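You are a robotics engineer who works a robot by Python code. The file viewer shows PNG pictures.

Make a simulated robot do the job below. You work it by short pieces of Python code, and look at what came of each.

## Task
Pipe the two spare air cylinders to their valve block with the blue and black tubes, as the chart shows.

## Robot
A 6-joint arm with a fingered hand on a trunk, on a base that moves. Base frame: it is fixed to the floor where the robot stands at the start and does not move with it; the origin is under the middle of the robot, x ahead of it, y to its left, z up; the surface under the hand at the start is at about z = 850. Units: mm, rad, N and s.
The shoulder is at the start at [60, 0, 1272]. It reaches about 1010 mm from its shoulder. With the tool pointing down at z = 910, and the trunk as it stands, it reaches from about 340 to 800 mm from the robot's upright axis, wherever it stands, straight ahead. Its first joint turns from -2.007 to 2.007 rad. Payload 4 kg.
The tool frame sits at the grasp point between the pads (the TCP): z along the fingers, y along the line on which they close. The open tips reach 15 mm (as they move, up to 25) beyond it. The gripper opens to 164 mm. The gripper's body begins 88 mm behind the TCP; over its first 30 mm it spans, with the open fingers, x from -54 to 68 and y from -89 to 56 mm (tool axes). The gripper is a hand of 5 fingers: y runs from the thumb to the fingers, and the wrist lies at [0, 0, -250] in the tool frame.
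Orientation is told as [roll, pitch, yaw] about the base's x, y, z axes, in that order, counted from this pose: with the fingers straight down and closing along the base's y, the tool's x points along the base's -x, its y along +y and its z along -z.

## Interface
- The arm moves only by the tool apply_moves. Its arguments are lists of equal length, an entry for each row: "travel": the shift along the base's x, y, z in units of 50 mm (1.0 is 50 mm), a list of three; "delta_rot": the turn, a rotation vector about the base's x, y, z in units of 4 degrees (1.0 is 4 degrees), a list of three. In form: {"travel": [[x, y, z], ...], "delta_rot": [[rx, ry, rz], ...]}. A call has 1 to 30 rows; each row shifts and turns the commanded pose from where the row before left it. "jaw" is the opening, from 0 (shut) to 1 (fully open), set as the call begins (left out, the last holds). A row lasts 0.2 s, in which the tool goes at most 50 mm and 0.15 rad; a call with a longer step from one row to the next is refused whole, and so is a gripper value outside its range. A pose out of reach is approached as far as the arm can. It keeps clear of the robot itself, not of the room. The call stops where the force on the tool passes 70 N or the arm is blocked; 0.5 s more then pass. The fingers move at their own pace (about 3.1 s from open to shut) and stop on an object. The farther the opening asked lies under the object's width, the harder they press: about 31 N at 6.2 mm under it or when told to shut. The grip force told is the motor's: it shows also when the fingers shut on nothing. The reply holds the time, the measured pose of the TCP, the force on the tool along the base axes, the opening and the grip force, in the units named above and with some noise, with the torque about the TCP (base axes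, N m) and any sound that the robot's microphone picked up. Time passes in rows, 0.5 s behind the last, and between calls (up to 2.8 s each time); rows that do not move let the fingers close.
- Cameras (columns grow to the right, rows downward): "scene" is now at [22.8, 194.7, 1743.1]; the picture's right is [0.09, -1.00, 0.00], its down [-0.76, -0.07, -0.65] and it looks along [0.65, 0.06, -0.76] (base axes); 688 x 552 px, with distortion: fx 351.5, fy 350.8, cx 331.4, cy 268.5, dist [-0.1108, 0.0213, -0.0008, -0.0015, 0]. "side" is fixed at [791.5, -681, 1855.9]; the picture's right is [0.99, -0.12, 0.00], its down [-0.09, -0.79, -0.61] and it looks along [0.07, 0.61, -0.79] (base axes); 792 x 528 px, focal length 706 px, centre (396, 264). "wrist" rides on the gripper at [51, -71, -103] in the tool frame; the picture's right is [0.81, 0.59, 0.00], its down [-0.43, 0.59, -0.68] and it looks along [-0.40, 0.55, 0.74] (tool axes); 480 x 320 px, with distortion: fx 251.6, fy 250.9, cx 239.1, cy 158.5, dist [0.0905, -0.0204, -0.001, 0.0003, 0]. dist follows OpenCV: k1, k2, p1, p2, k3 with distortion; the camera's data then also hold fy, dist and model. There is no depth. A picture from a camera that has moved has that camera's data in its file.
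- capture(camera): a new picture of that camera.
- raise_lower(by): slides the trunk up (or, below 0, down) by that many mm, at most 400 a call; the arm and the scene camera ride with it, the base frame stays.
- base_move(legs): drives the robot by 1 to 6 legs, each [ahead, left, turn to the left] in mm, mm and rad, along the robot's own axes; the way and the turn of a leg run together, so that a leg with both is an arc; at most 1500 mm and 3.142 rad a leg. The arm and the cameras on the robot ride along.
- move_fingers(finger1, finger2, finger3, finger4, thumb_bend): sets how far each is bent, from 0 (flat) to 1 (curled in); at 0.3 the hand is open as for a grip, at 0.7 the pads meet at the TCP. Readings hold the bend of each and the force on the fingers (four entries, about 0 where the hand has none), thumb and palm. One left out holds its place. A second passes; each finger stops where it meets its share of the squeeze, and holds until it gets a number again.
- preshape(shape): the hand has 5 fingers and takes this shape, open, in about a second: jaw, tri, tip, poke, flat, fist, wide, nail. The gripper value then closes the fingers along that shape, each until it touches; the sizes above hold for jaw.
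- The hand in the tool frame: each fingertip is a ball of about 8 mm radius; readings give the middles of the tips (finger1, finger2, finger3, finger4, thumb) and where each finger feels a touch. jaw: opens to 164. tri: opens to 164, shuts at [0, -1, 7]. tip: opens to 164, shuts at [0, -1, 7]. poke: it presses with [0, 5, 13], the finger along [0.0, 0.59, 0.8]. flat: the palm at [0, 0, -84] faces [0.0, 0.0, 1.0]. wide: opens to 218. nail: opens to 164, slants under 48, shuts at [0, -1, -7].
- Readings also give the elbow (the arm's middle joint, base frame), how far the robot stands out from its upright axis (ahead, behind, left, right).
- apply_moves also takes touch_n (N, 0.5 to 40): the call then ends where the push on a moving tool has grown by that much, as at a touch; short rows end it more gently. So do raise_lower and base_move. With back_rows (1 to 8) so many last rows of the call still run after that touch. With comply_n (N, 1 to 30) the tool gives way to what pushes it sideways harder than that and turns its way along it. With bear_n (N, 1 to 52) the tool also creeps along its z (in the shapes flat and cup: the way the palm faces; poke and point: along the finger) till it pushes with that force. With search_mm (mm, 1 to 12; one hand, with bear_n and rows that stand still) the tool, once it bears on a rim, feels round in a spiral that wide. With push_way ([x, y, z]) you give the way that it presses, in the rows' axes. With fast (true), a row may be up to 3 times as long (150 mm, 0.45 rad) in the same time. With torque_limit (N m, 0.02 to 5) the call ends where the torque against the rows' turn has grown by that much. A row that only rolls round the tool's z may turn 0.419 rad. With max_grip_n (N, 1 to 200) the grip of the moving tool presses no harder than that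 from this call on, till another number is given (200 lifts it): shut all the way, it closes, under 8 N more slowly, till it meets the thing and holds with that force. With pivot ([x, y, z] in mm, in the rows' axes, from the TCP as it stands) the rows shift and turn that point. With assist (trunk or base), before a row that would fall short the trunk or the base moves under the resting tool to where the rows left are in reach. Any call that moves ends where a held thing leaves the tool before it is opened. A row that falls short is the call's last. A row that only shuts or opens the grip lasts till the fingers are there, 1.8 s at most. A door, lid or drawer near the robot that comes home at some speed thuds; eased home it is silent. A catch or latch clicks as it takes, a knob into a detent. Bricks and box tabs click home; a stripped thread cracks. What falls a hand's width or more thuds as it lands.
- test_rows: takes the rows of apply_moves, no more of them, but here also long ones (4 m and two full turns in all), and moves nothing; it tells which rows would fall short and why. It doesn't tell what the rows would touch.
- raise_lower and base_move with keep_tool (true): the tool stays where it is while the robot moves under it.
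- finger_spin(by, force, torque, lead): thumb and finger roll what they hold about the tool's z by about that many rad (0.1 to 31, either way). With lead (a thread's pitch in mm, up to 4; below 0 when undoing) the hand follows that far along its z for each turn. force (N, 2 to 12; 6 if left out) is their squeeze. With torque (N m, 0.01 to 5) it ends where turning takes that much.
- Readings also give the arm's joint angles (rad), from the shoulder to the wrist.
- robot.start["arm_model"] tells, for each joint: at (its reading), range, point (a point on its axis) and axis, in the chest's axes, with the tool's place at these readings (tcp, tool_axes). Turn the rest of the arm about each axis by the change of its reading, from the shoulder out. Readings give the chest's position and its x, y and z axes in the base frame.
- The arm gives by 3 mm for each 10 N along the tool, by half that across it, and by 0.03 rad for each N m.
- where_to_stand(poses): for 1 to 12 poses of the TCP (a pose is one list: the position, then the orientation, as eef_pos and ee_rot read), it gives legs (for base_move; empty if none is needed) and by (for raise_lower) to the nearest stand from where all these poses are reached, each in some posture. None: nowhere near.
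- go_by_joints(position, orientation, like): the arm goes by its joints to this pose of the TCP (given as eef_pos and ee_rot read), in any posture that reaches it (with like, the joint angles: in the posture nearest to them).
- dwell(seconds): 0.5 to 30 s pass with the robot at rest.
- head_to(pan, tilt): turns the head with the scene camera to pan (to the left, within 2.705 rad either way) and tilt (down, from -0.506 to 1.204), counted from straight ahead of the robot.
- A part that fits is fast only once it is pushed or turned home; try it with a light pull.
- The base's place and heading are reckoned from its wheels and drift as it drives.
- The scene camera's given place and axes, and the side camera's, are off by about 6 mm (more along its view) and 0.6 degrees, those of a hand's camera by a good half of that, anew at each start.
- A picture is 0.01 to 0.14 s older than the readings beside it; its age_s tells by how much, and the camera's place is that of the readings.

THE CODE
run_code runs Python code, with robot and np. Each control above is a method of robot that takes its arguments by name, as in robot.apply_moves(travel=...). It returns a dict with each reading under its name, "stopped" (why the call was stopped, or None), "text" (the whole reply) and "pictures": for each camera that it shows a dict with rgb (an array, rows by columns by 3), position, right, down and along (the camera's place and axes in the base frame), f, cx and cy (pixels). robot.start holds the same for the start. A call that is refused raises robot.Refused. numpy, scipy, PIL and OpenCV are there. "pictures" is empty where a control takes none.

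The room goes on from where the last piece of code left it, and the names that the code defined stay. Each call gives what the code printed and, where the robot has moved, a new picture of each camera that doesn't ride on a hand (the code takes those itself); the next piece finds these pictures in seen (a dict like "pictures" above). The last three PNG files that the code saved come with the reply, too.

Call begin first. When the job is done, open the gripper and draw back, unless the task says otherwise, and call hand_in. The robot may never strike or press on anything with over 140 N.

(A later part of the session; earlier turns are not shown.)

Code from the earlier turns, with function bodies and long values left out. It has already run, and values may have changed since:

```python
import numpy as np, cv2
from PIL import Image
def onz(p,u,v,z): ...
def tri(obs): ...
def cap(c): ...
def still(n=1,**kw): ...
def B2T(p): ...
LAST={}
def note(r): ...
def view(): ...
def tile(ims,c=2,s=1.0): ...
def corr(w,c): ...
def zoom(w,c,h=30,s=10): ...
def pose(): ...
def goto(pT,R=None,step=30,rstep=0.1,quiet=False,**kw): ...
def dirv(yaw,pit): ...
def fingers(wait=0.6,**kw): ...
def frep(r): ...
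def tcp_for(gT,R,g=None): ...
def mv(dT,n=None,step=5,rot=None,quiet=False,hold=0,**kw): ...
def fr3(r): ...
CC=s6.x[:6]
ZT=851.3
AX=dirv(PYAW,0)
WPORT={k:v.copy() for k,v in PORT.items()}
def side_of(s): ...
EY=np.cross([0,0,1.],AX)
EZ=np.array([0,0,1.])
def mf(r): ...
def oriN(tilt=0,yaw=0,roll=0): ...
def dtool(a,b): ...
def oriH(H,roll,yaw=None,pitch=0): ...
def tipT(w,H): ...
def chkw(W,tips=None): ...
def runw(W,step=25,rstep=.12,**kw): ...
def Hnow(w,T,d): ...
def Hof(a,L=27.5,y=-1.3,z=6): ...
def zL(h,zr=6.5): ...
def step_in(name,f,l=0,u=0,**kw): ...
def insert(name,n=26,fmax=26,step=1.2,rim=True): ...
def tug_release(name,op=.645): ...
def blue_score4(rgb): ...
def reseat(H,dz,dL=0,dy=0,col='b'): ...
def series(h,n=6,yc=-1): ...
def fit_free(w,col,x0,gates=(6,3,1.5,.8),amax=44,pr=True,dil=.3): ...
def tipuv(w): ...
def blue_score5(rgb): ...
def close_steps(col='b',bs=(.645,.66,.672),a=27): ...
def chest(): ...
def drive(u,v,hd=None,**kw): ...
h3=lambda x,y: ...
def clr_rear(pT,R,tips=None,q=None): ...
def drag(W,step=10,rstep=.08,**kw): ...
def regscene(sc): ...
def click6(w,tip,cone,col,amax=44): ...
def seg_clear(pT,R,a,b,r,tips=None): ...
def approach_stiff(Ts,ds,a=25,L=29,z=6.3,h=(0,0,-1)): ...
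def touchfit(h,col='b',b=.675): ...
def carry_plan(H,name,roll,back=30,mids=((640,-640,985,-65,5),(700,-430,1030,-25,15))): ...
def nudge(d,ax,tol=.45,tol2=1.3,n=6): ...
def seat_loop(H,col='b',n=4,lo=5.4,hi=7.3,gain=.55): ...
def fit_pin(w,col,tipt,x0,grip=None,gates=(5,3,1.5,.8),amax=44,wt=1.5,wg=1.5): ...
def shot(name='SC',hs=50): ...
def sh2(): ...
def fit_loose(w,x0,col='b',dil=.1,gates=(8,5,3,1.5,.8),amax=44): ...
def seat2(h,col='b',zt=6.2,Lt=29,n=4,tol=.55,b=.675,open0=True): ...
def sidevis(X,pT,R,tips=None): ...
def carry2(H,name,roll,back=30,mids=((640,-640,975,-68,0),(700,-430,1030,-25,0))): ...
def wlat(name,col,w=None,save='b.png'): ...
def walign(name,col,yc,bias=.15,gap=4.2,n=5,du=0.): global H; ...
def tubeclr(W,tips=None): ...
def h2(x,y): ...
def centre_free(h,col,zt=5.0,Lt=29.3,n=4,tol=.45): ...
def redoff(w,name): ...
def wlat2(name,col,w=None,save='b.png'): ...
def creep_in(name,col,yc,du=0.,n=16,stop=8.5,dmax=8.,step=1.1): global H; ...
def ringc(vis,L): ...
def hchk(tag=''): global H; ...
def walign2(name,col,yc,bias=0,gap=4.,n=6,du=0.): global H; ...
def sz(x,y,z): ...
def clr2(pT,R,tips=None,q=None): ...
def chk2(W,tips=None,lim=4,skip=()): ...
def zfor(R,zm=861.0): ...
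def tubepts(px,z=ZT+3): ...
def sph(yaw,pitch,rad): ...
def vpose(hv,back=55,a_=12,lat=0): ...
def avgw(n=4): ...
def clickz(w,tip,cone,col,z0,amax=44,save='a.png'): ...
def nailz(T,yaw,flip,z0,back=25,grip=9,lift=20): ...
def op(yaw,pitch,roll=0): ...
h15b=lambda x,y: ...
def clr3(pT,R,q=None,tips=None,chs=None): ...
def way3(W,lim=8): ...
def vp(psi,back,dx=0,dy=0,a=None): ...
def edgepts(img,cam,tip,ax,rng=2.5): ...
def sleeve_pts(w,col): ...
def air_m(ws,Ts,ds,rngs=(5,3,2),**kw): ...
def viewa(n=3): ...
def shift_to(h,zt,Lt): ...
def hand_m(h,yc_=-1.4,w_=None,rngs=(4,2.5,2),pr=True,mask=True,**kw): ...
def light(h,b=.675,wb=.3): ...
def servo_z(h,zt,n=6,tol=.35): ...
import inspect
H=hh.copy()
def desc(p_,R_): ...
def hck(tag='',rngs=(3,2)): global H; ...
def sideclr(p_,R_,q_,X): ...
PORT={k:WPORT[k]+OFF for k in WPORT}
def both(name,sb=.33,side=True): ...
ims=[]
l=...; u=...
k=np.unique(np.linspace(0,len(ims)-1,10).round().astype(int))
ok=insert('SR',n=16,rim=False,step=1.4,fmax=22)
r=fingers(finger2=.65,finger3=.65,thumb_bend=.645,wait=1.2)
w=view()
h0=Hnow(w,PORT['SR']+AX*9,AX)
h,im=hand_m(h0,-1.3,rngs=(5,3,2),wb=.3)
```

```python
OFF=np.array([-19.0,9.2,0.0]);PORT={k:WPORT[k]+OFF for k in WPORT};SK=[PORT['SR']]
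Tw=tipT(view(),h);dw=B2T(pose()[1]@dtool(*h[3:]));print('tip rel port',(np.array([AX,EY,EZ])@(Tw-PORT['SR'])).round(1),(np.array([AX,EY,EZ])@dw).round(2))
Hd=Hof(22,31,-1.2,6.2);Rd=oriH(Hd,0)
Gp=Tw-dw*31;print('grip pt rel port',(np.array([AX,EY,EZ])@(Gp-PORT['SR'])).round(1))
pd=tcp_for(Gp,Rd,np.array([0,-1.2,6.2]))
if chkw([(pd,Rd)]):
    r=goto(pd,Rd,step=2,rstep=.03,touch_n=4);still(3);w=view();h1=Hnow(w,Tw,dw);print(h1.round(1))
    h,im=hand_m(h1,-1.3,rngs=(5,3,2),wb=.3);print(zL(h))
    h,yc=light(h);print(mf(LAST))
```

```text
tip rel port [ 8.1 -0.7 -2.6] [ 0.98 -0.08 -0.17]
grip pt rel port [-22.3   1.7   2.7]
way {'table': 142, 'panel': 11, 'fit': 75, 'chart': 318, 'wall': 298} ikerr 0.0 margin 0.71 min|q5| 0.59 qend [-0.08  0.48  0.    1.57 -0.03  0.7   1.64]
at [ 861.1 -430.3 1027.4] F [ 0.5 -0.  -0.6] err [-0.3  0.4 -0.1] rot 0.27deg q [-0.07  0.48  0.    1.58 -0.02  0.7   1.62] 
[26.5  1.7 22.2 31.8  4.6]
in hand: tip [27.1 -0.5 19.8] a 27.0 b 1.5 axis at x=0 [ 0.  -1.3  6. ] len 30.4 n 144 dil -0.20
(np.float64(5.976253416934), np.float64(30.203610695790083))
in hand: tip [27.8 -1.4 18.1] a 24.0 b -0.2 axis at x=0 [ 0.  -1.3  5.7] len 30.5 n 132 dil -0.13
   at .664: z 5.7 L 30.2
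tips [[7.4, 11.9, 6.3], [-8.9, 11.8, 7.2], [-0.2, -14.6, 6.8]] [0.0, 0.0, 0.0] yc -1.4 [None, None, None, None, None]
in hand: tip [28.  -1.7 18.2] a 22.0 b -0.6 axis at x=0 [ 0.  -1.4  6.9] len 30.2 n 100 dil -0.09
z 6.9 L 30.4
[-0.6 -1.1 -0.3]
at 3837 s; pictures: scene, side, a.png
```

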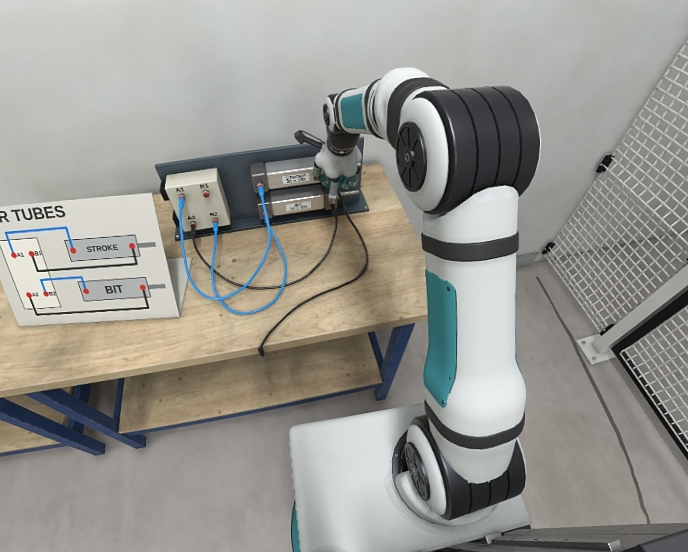

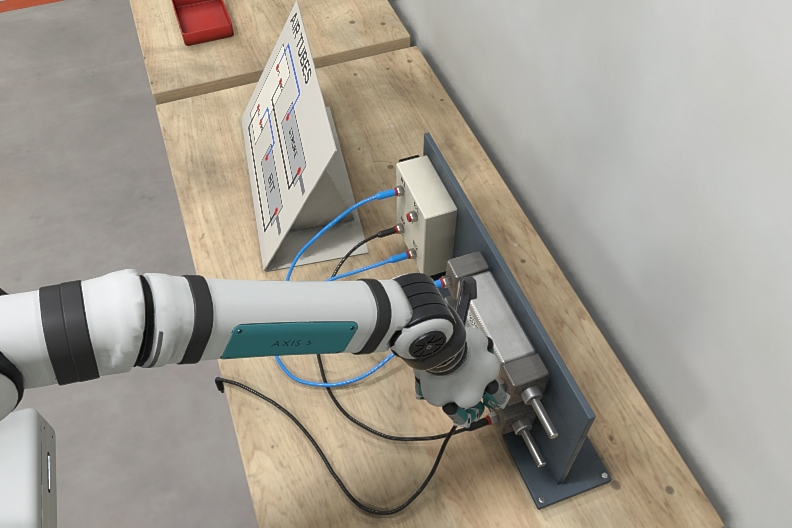

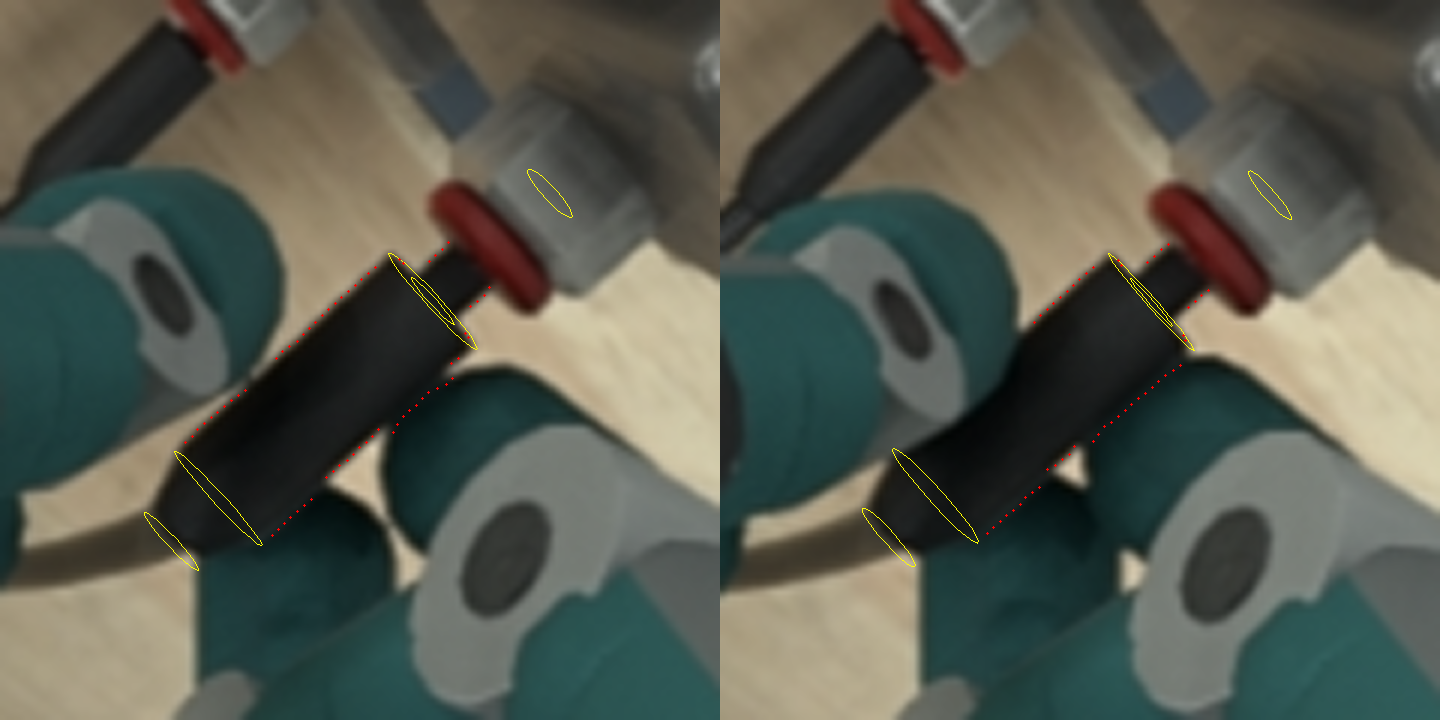

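```python
r=note(still(1,max_grip_n=28))
r=fingers(finger2=.78,finger3=.83,thumb_bend=.78,wait=2.0);fr3(r)
t=np.array(LAST['fingertips']);yc=(t[1,1]+t[2,1])/4+t[4,1]/2
H,im=hand_m(h,yc,rngs=(3,2),wb=.3);print(zL(H),mf(LAST))
if 4<zL(H)[0]<8.5 and min(LAST['finger forces'][1:3])>5:
    ok=insert('SR',n=16,rim=False,step=1.4,fmax=24);print(ok);fr3(LAST)
```

```text
open 45.0 grip 18.2 tips [[5.8, 10.1, 5.1], [-7.9, 11.4, 7.0], [0.5, -10.9, 7.1]] ff [0.1, 9.5, 9.5, 0.0, 17.2, 0.1] F [-1.8  1.7  0.3] ['touch: [-, [4.3, 5.9, 5.9], [-7.2, 6.2, 4.7], -, [-0.4, -6.4, 6.5]]']
in hand: tip [26.4  0.3 21.4] a 26.3 b 0.7 axis at x=0 [ 0.  -0.1  8.4] len 29.4 n 96 dil -0.16
(np.float64(8.352708670229854), np.float64(30.246533548204475)) [-2.2  1.7  1. ]
f 1.4 depth 8.3 F [-4.5  2.6  0.3] ff [0.0, 8.9, 9.5, 0.0, 17.7]  
      Fy -2.6 Fperp -0.3 touch z-tip z [0.5, -1.6, 0.0]
f 1.4 depth 8.6 F [-6.3  1.4  0.6] ff [0.1, 9.8, 9.6, 0.0, 17.3]  
      Fy -1.4 Fperp -0.6 touch z-tip z [1.5, -0.6, 0.0]
f 1.4 depth 8.8 F [-7.9  1.6  0.8] ff [0.1, 9.8, 9.4, 0.0, 17.5]  
      Fy -1.6 Fperp -0.8 touch z-tip z [1.3, -1.2, 0.2]
f 1.4 depth 9.5 F [-10.1   1.6   1.5] ff [0.0, 10.3, 9.4, 0.0, 17.9]  
      Fy -1.7 Fperp -1.5 touch z-tip z [2.2, -0.4, 0.3]
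f 1.4 depth 9.9 F [-12.2   2.    1.6] ff [0.1, 10.5, 9.4, 0.1, 18.3]  
      Fy -2.1 Fperp -1.6 touch z-tip z [2.3, 0.1, 0.0]
f 1.4 depth 10.6 F [-14.    1.3   1.5] ff [0.1, 10.8, 9.5, 0.1, 17.9]  
      Fy -1.4 Fperp -1.5 touch z-tip z [2.8, -0.2, 0.0]
f 1.4 depth 12.3 F [-16.1   1.3   1.7] ff [0.0, 10.9, 9.6, 0.1, 18.2]  
      Fy -1.4 Fperp -1.7 touch z-tip z [1.4, -0.9, -0.4]
f 1.4 depth 13.2 F [-16.8   1.9   1.9] ff [0.0, 11.2, 9.6, 0.1, 18.8]  
      Fy -2.0 Fperp -1.9 touch z-tip z [2.7, -2.2, -0.7]
f 1.4 depth 14.6 F [-17.7   0.9   1.7] ff [0.0, 12.2, 10.1, 0.0, 18.2]  
      Fy -1.0 Fperp -1.7 touch z-tip z [1.6, -1.7, -0.3]
f 1.4 depth 19.5 F [-13.7   0.8   0.3] ff [0.1, 11.9, 9.8, 0.0, 17.2]  ['heard: snap']
      Fy -0.9 Fperp -0.3 touch z-tip z [2.8, -1.7, -0.1]
True
open 45.1 grip 19.9 tips [[0.1, 10.8, 2.9], [-11.4, 9.9, 6.8], [0.5, -10.9, 7.1]] ff [0.1, 11.9, 9.8, 0.0, 17.2, 0.0] F [-13.8   0.    1.2] ['touch: [-, [-0.2, 6.0, 5.7], [-9.1, 6.6, 5.1], -, [-0.2, -6.8, 7.0]]']
at 3851 s; pictures: scene, side, a.png
```

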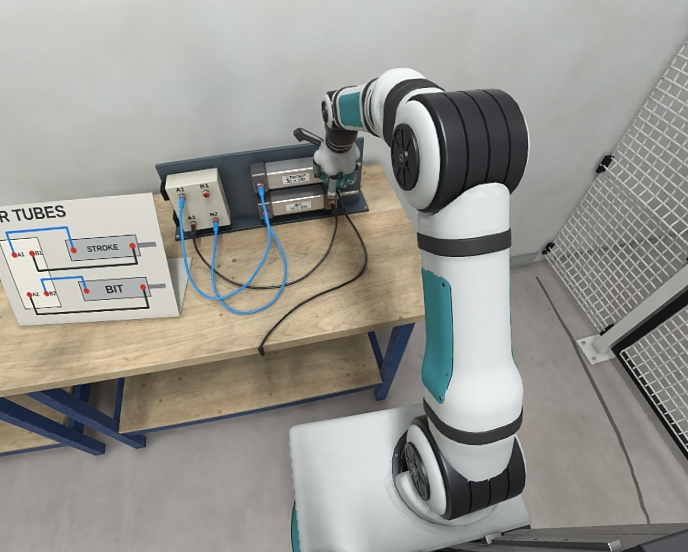

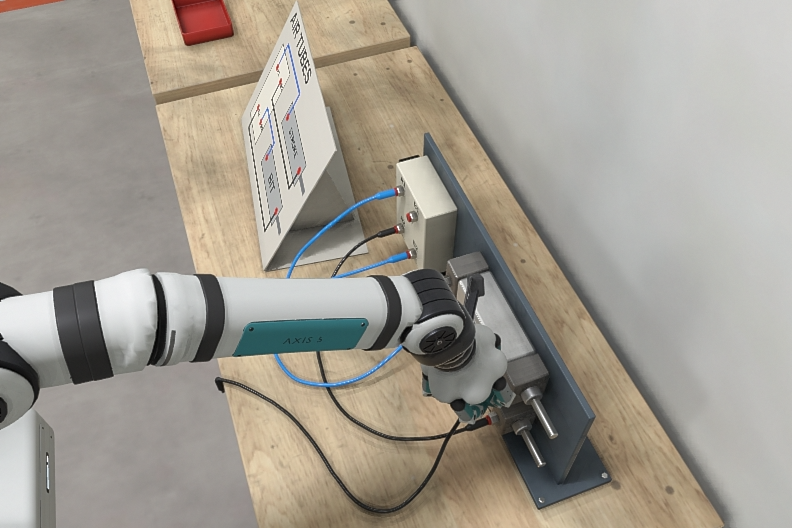

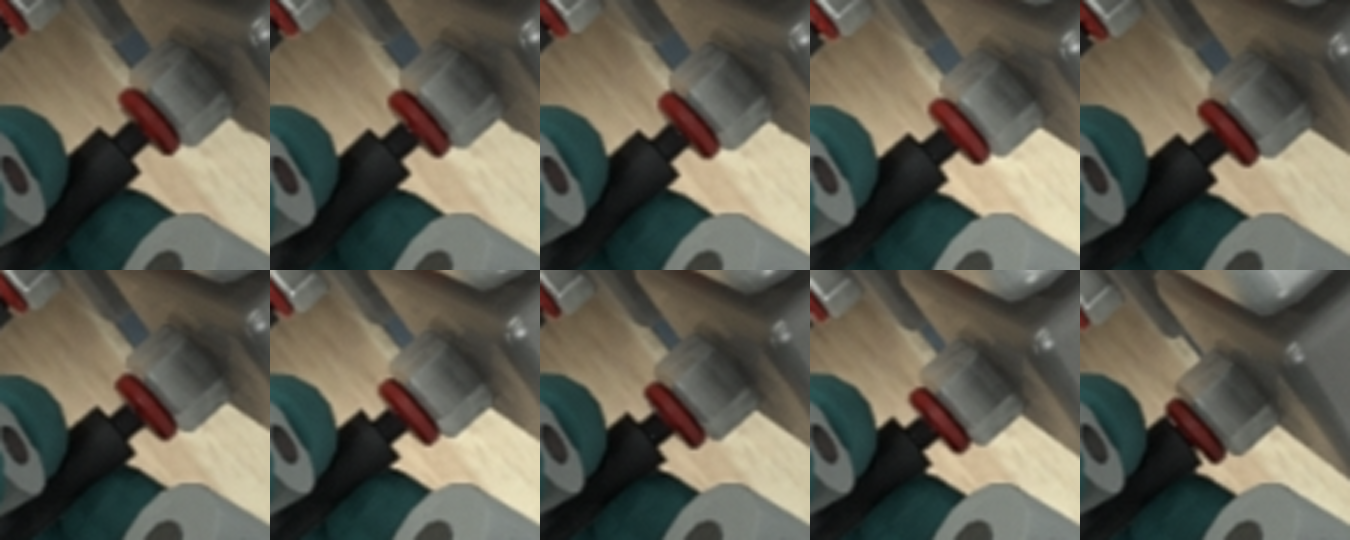

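```python
held=tug_release('SR',op=.65);print('held',held)
```

```text
f -3.0 depth 17.4 F [-9.2  1.4  1.5] ff [0.0, 12.2, 9.4, 0.0, 17.6]  
f -1.3 depth 16.8 F [-5.   0.6  0.2] ff [0.0, 12.0, 9.0, 0.0, 16.5]  
f -1.3 depth 16.7 F [-3.6  0.3  0.7] ff [0.0, 12.3, 9.0, 0.1, 16.4]  
f -1.3 depth 16.5 F [-1.6  0.1  0.1] ff [0.0, 12.3, 8.9, 0.0, 15.8]  
f -1.3 depth 18.9 F [ 1.5 -1.1  0.6] ff [0.0, 12.5, 8.9, 0.0, 15.0]  
f -1.3 depth 15.2 F [ 5.5 -1.8  0.2] ff [0.0, 12.3, 8.9, 0.0, 14.6]  
open 48.2 grip 0.0 tips [[11.1, 14.9, 6.1], [-11.0, 14.7, 6.6], [-0.5, -19.9, 7.8]] ff [0.0, 0.1, 0.1, 0.0, 0.1, 0.1] F [-0.9  0.6  0.1] []
held True
at 3859 s; pictures: scene, side, a.png
```

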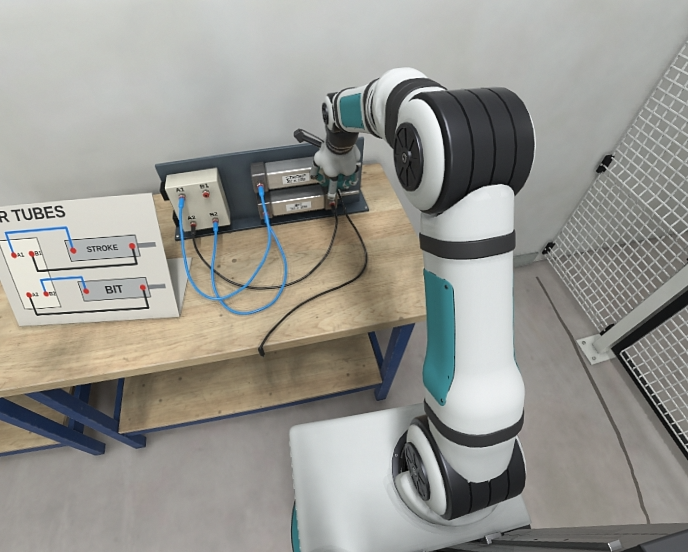

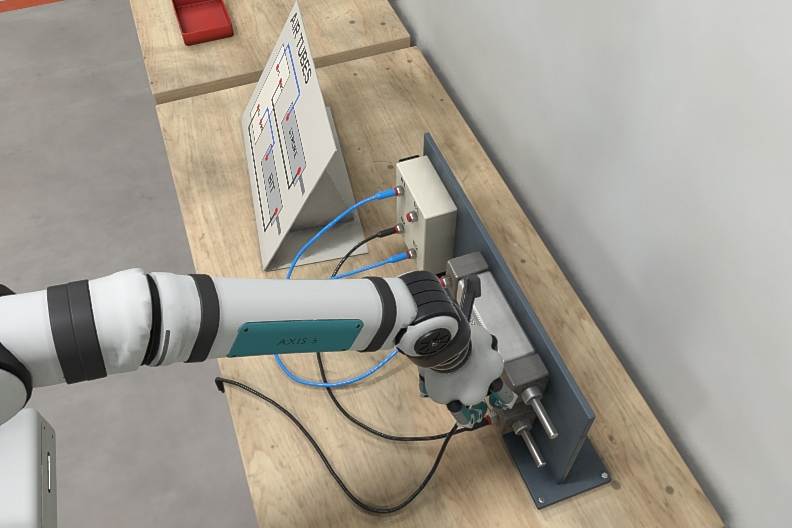

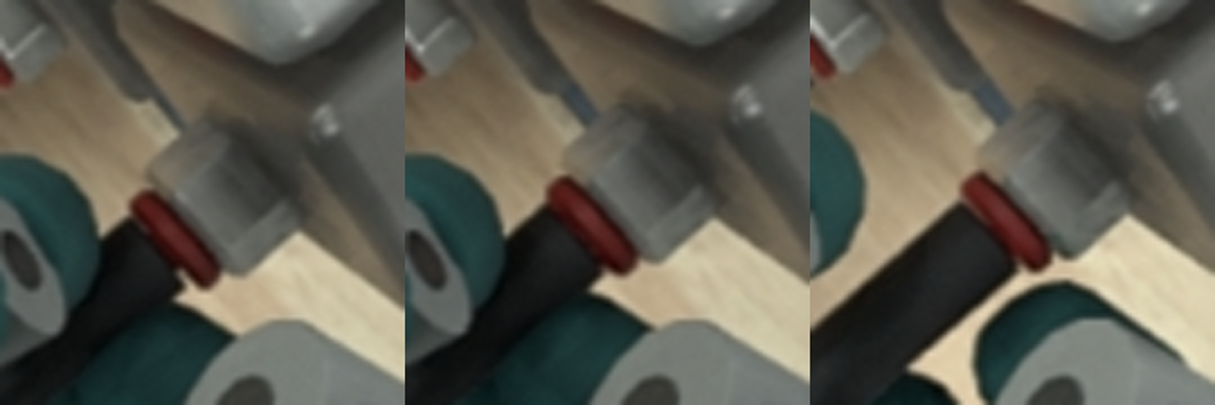

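```python
p,R=pose();Z=B2T(R[:,2])
r=goto(p-Z*32,R,step=4,touch_n=4)
if not r['stopped']: r=goto(p-Z*107,R,step=15)
w=view();Image.fromarray(cv2.resize(w['rgb'],None,fx=2,fy=2)).save('a.png');print(pose()[0],LAST['joint angles'])
```

```text
at [ 856.9 -432.4 1057.3] F [-0.5 -0.2  0.1] err [ 3.  -0.8  2.1] rot 0.09deg q [-0.07  0.43  0.    1.57 -0.02  0.76  1.62] 
at [ 823.8 -433.9 1125. ] F [-0.1  0.2  0.4] err [-2.  -1.1  0.2] rot 0.10deg q [-0.08  0.29  0.    1.6  -0.02  0.87  1.62] 
[ 823.74 -434.1  1124.97] [-0.073, 0.29, 0.0, 1.597, -0.017, 0.869, 1.621]
at 3863 s; pictures: scene, side, a.png
```

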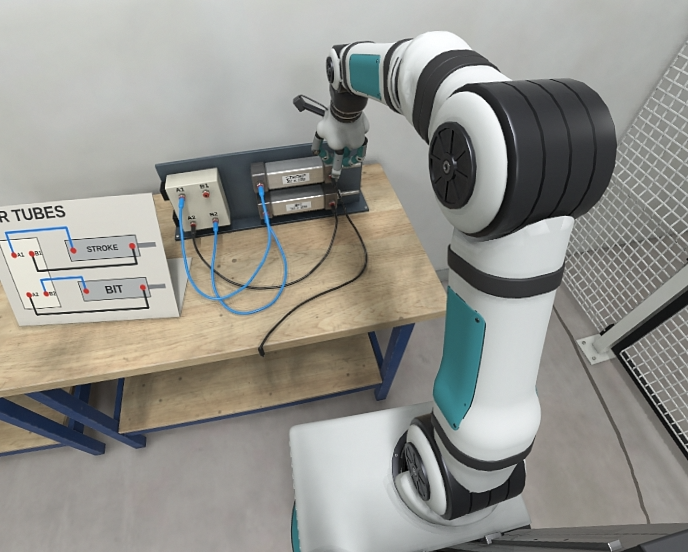

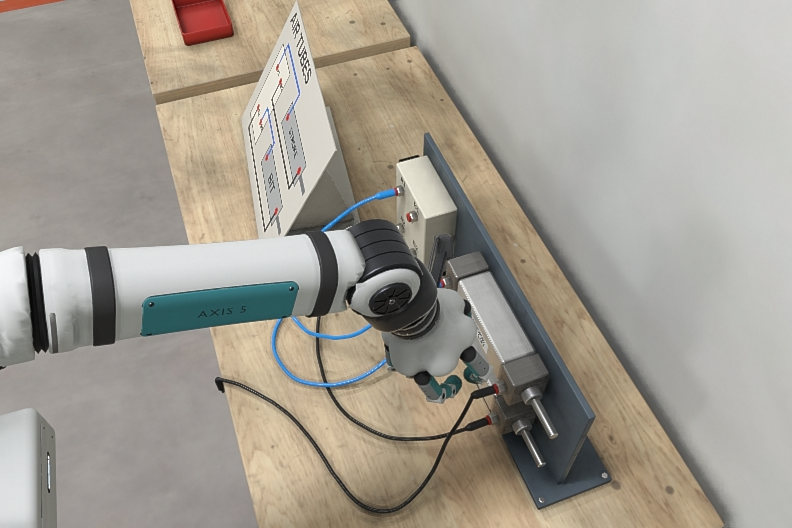

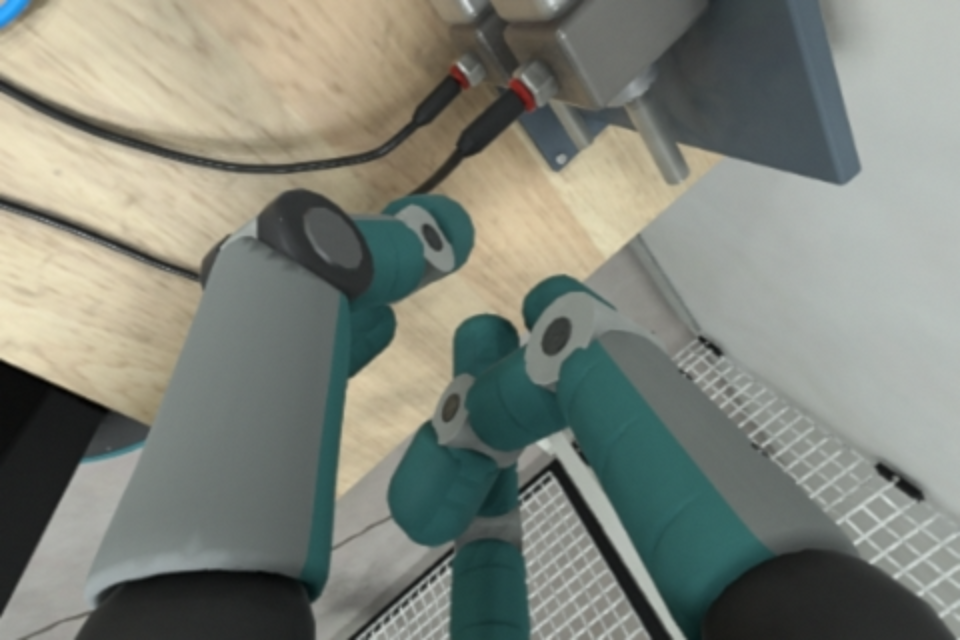

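```python
sc=cap('scene');s=cap('side')
scm=np.mean([cap('scene')['rgb'] for i in range(4)],0).round().astype(np.uint8);sm=np.mean([cap('side')['rgb'] for i in range(4)],0).round().astype(np.uint8)
a=zoom({'rgb':scm},(262,346),25,12);b=zoom({'rgb':sm},(222,384),25,12);Image.fromarray(np.hstack([a,b])).save('a.png')
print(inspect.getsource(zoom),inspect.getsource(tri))
```

```text
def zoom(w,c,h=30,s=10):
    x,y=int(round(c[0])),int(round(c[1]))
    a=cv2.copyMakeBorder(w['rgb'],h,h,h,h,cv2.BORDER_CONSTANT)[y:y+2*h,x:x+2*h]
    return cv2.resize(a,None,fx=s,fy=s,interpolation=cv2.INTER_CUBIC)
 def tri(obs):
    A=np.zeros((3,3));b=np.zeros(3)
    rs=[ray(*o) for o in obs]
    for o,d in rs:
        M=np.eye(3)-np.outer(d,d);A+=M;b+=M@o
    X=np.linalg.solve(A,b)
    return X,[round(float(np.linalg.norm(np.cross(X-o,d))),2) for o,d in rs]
at 3863 s; pictures: a.png
```

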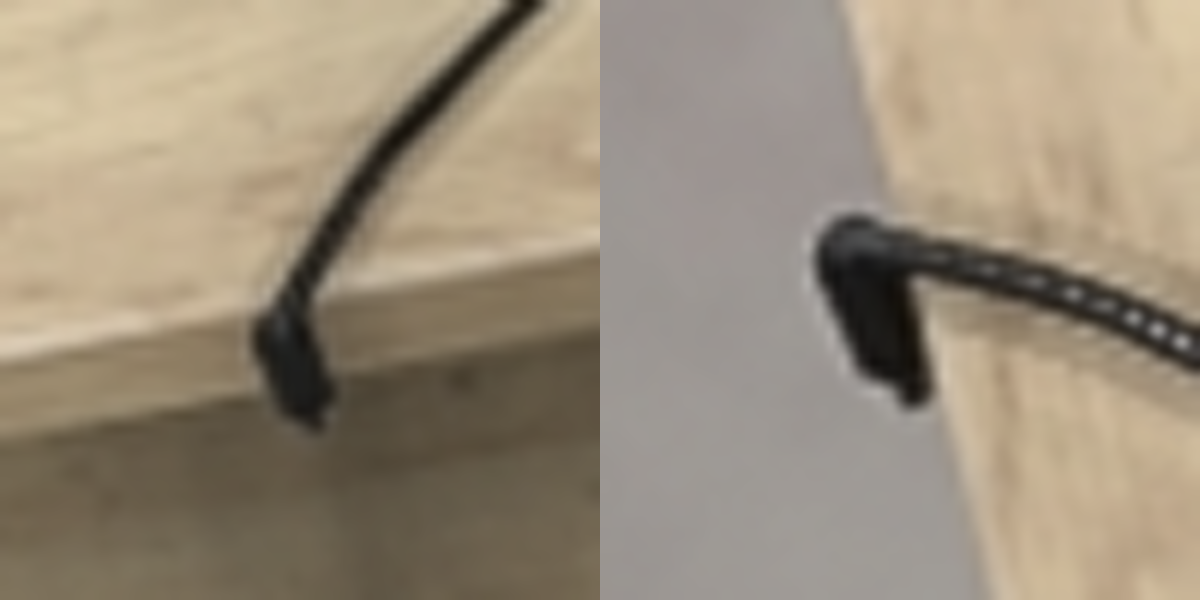

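```python
ps=side_of(s)
for uv in [(232,381),(250,387),(280,405),(300,425),(320,455),(340,487),(365,508),(395,510)]: print(uv,B2T(onz(ps,*uv,ZT+5)).round(), end='; ')
print()
for uv in [(274,345),(290,373),(320,385),(350,380)]: print('blue',B2T(onz(ps,*uv,ZT+10)).round(), end='; ')
R=oriN(0,105);p1=np.array([600,-350,1000.])
W=[(np.array([720,-420,1100.]),oriN(10,40)),(p1,R),(np.array([600,-350,930.]),R)]
if chkw(W):
    r=runw(W,step=30,rstep=.14);w=view();Image.fromarray(cv2.resize(w['rgb'],None,fx=2,fy=2)).save('a.png')
```

```text
(232, 381) [ 544. -214.  856.]; (250, 387) [ 569. -234.  856.]; (280, 405) [ 608. -279.  856.]; (300, 425) [ 630. -322.  856.]; (320, 455) [ 647. -378.  856.]; (340, 487) [ 663. -434.  856.]; (365, 508) [ 689. -474.  856.]; (395, 510) [ 728. -490.  856.]; 
blue [ 622. -172.  861.]; blue [ 635. -232.  861.]; blue [ 676. -267.  861.]; blue [ 723. -273.  861.]; way {'table': 62, 'panel': 104, 'fit': 185, 'chart': 292, 'wall': 360} ikerr 0.0 margin 0.36 min|q5| 0.75 qend [-0.31  0.25  0.    2.14 -0.    0.75  0.06]
at [ 601.7 -345.7  930.1] F [-0.2  0.   0.3] err [1.7 4.3 0.1] rot 0.09deg q [-0.31  0.25  0.    2.14  0.    0.74  0.06]
at 3867 s; pictures: scene, side, a.png
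```

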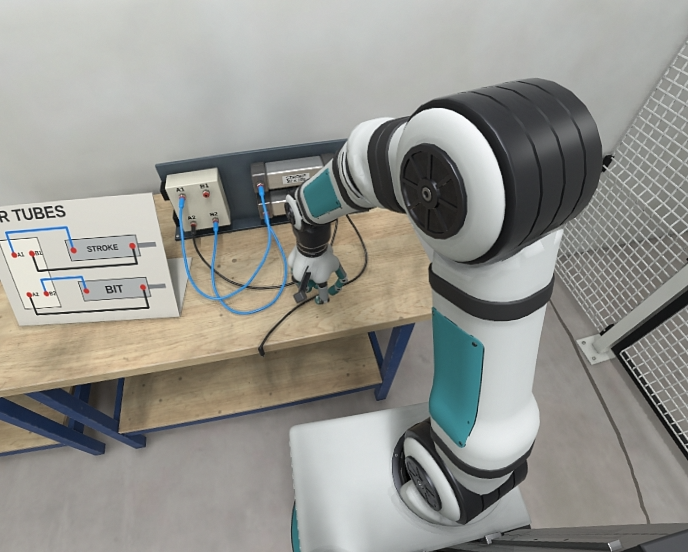

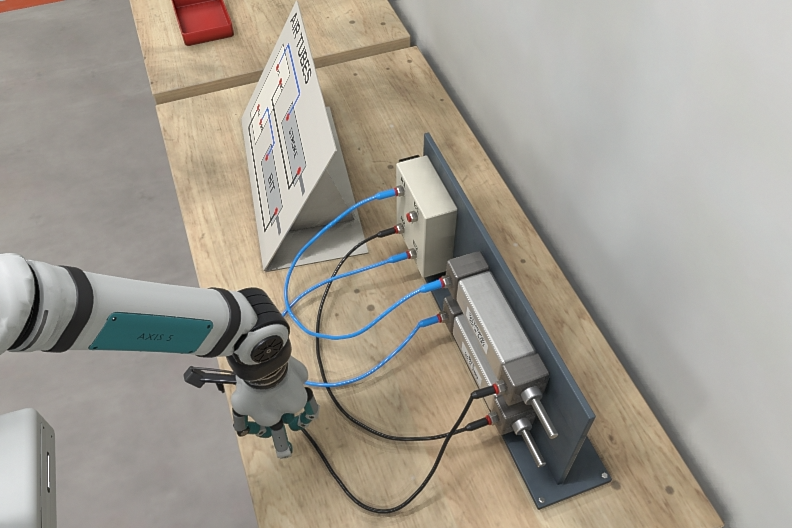

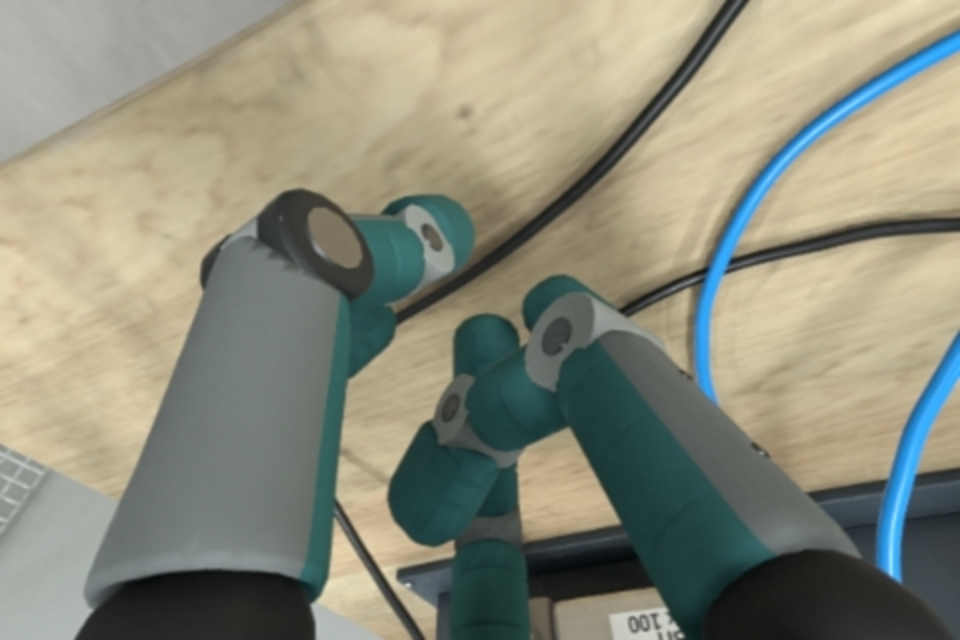

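```python
p_=corr(w,CC);P=[B2T(onz(p_,*h2(*uv),ZT+4)) for uv in [(400,316),(480,268),(600,170),(700,55)]];print(np.round(P))
print('blk2',[B2T(onz(p_,*h2(*uv),ZT+4)).round() for uv in [(640,305),(760,255),(900,228)]])
c=P[1];e=P[2]-P[0];yaw=np.degrees(np.arctan2(e[1],e[0]));print(yaw);R=oriN(0,yaw);n_=dirv(yaw-90,0)
c0=tcp_for([c[0],c[1],0],R,np.array([0,-2.5,0]))
r=goto([c0[0],c0[1],885],R,step=15)
w=view();im1=w['rgb']
r=mv([0,0,-20],step=2,touch_n=2);r=mv([0,0,2.0],step=1,hold=1);im2=cap('wrist')['rgb']
r=mv(-n_*40,step=4,touch_n=6);im3=cap('wrist')['rgb']
tile([im1,im2,im3],3).save('a.png')
```

```text
[[ 654. -408.  855.]
 [ 642. -363.  855.]
 [ 616. -306.  855.]
 [ 590. -270.  855.]]
blk2 [array([ 688., -302.,  855.]), array([ 678., -253.,  855.]), array([ 684., -204.,  855.])]
110.72841247224775
at [ 643.9 -366.   883.3] F [0.3 0.3 0.5] err [ 0.  -4.  -1.7] rot 0.42deg q [-0.25  0.42  0.    2.05 -0.01  0.68 -0.09] 
at [ 642.5 -364.   866. ] F [ 1.3 -0.2  1.3] q [-0.25  0.45  0.    2.05 -0.01  0.64 -0.09] STOP stopped in row 10: the force on the tool changed by as much as was asked; the commanded pose now lies on the row's line, as far along as the tool got
at [ 641.9 -364.1  867.7] F [-0.5  0.6  0. ] q [-0.25  0.45  0.    2.05 -0.01  0.64 -0.09] 
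at [ 604.7 -377.9  868.2] F [ 0.2  0.1 -0.9] q [-0.24  0.37  0.    2.18 -0.01  0.59 -0.1 ]
at 3876 s; pictures: scene, side, a.png
```

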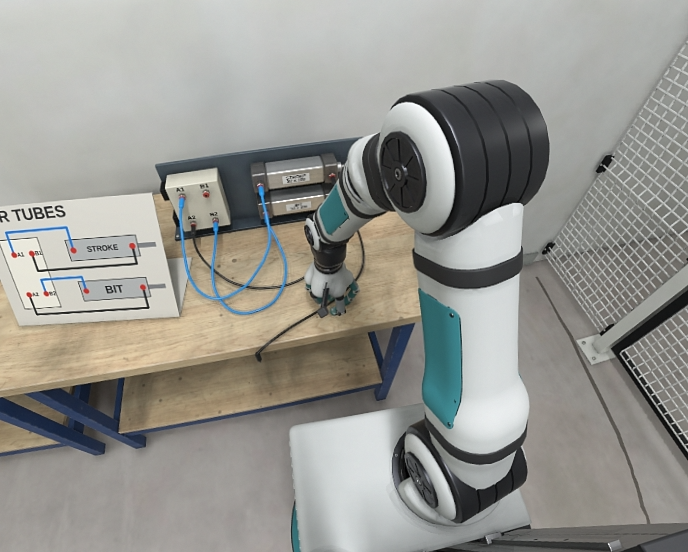

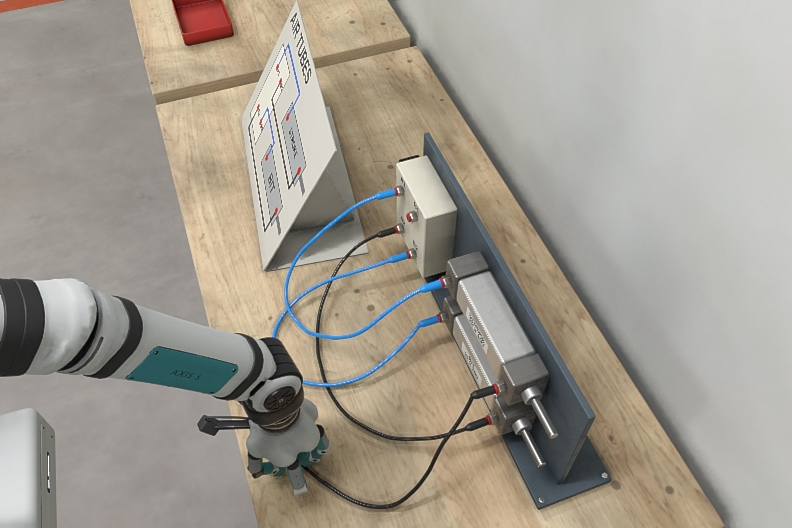

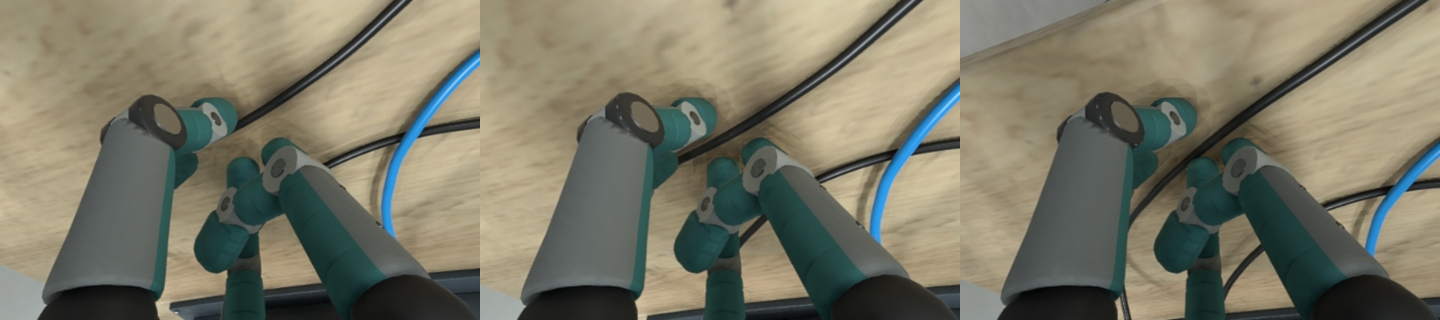

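```python
w=view();p_=corr(w,CC);print([B2T(onz(p_,*uv,ZT+4)).round() for uv in [(290,122),(360,72),(440,15)]])
R=oriN(0,122)
r=goto([572,-310,868.5],R,step=8,touch_n=6);im1=cap('wrist')['rgb']
r=goto([545,-318,868.5],R,step=5,touch_n=6);im2=cap('wrist')['rgb']
tile([im1,im2],2,1.4).save('a.png')
```

```text
[array([ 600., -352.,  855.]), array([ 582., -318.,  855.]), array([ 567., -291.,  855.])]
at [ 573.3 -310.4  867.6] F [-0.1 -0.4  0.2] err [ 1.3 -0.4 -0.9] rot 0.11deg q [-0.42  0.36  0.    2.2   0.    0.58 -0.14] 
at [ 543.9 -317.4  867. ] F [ 0.3 -0.4  0.3] err [-1.1  0.6 -1.5] rot 0.15deg q [-0.43  0.3   0.    2.3   0.01  0.55 -0.13]
at 3883 s; pictures: scene, side, a.png
```

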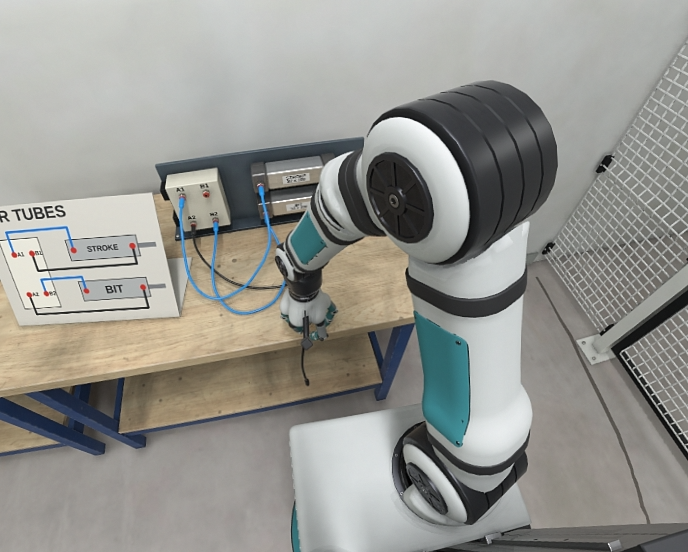

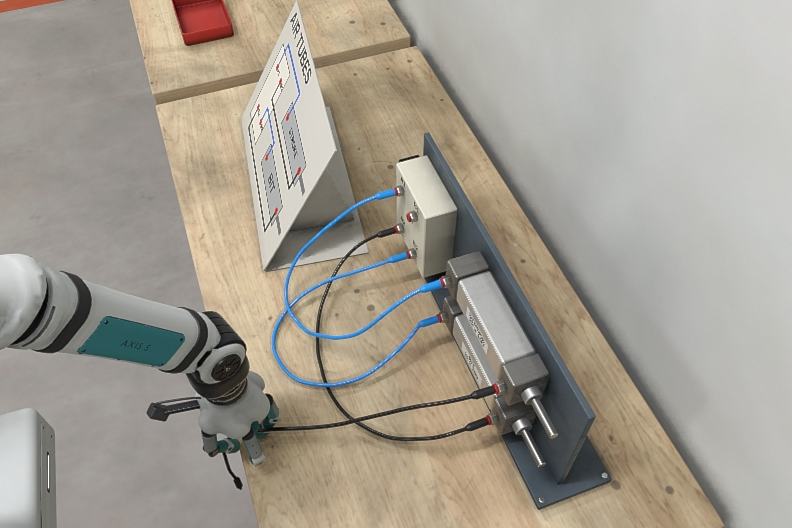

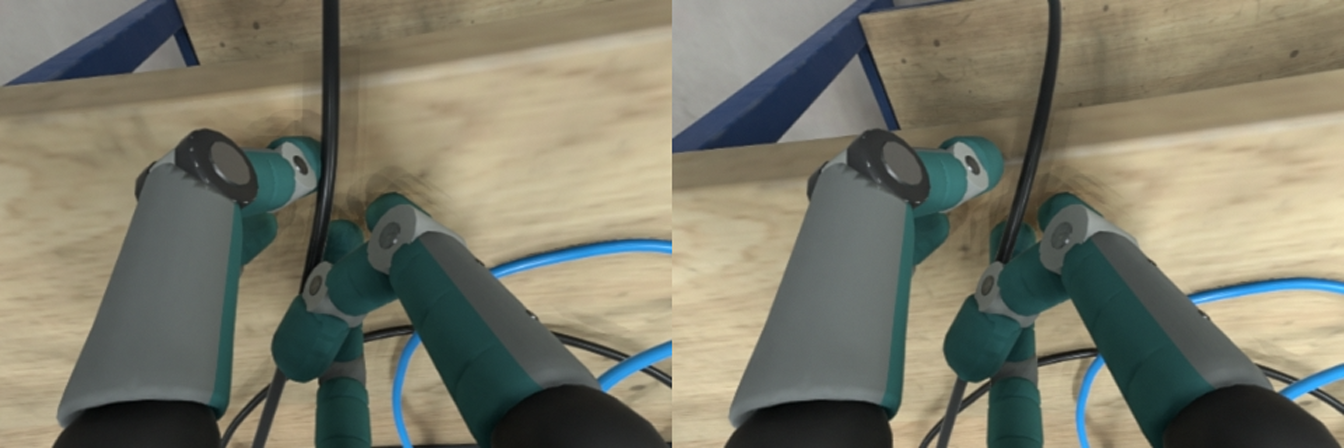

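```python
r=mv([0,0,3],step=2,quiet=True)
r=goto([544,-317,872],oriN(0,155),step=5,rstep=.08);im1=cap('wrist')['rgb']
r=fingers(finger2=.56,finger3=.56,thumb_bend=.56,wait=2);im2=cap('wrist')['rgb']
r=mv([0,0,45],step=6);im3=cap('wrist')['rgb']
tile([im1,im2,im3],3).save('a.png')
```

```text
at [ 543.5 -316.   873.1] F [-0.3 -0.4  0. ] err [-0.5  1.   1.1] rot 0.34deg q [-0.44  0.29  0.    2.3   0.    0.56 -0.68] 
at [ 541.2 -316.9  916.6] F [ 1.1  0.1 -0.5] q [-0.44  0.18  0.    2.29  0.    0.68 -0.68]
at 3891 s; pictures: scene, side, a.png
```

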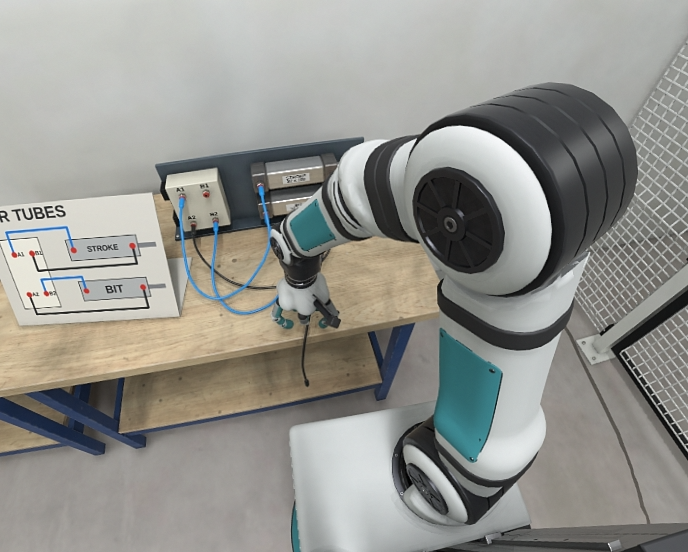

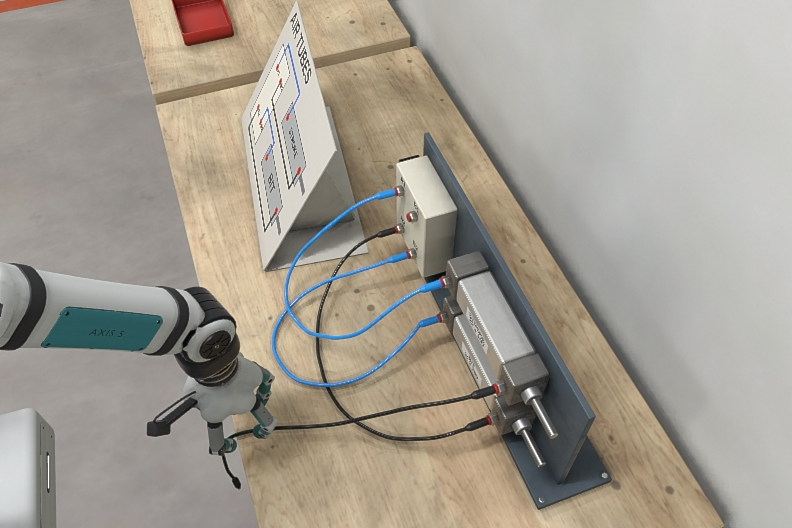

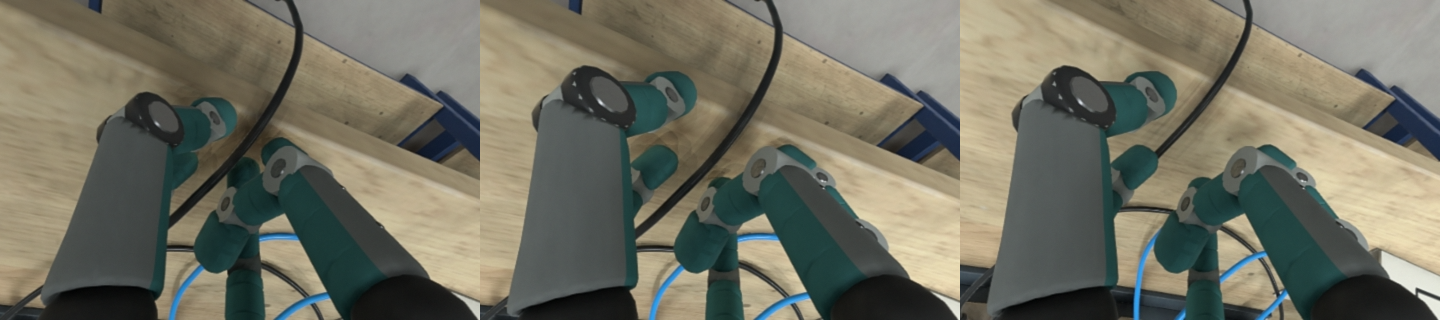

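```python
W=[(np.array([545,-330,980.]),oriN(0,120)),(np.array([600,-420,1050.]),oriN(10,60)),(np.array([640,-520,1080.]),oriN(15,0))]
if chkw(W): r=runw(W,step=30,rstep=.14)
r=note(still(1,max_grip_n=23));r=fingers(finger2=.65,finger3=.65,thumb_bend=.64,wait=2);frep(LAST)
sc=cap('scene');s=cap('side')
scm=np.mean([cap('scene')['rgb'] for i in range(4)],0).round().astype(np.uint8);sm=np.mean([cap('side')['rgb'] for i in range(4)],0).round().astype(np.uint8)
a=zoom({'rgb':scm},(306,376),25,12);b=zoom({'rgb':sm},(234,474),25,12);Image.fromarray(np.hstack([a,b])).save('a.png')
```

```text
way {'table': 66, 'panel': 234, 'fit': 259, 'chart': 279, 'wall': 511} ikerr 0.0 margin 0.22 min|q5| 0.72 qend [ 0.1  -0.09  0.    2.14  0.03  0.83  1.46]
at [ 641.1 -522.1 1081.5] F [-0.3 -0.6  0.1] err [ 1.1 -2.1  1.5] rot 0.45deg q [ 0.1  -0.09  0.    2.14  0.02  0.83  1.46] 
bend [1.0, 0.65, 0.65, 0.56, 0.64] tips [[-20.2, 6.8, -47.7], [11.4, 14.9, 6.8], [-10.3, 16.0, 6.2], [-33.6, -11.1, 7.4], [-0.1, -19.8, 7.2]] ff [0.2, 0.0, 0.1, 0.0, 0.1, 0.0] grip 0.0 open 47.9
at 3900 s; pictures: scene, side, a.png
```

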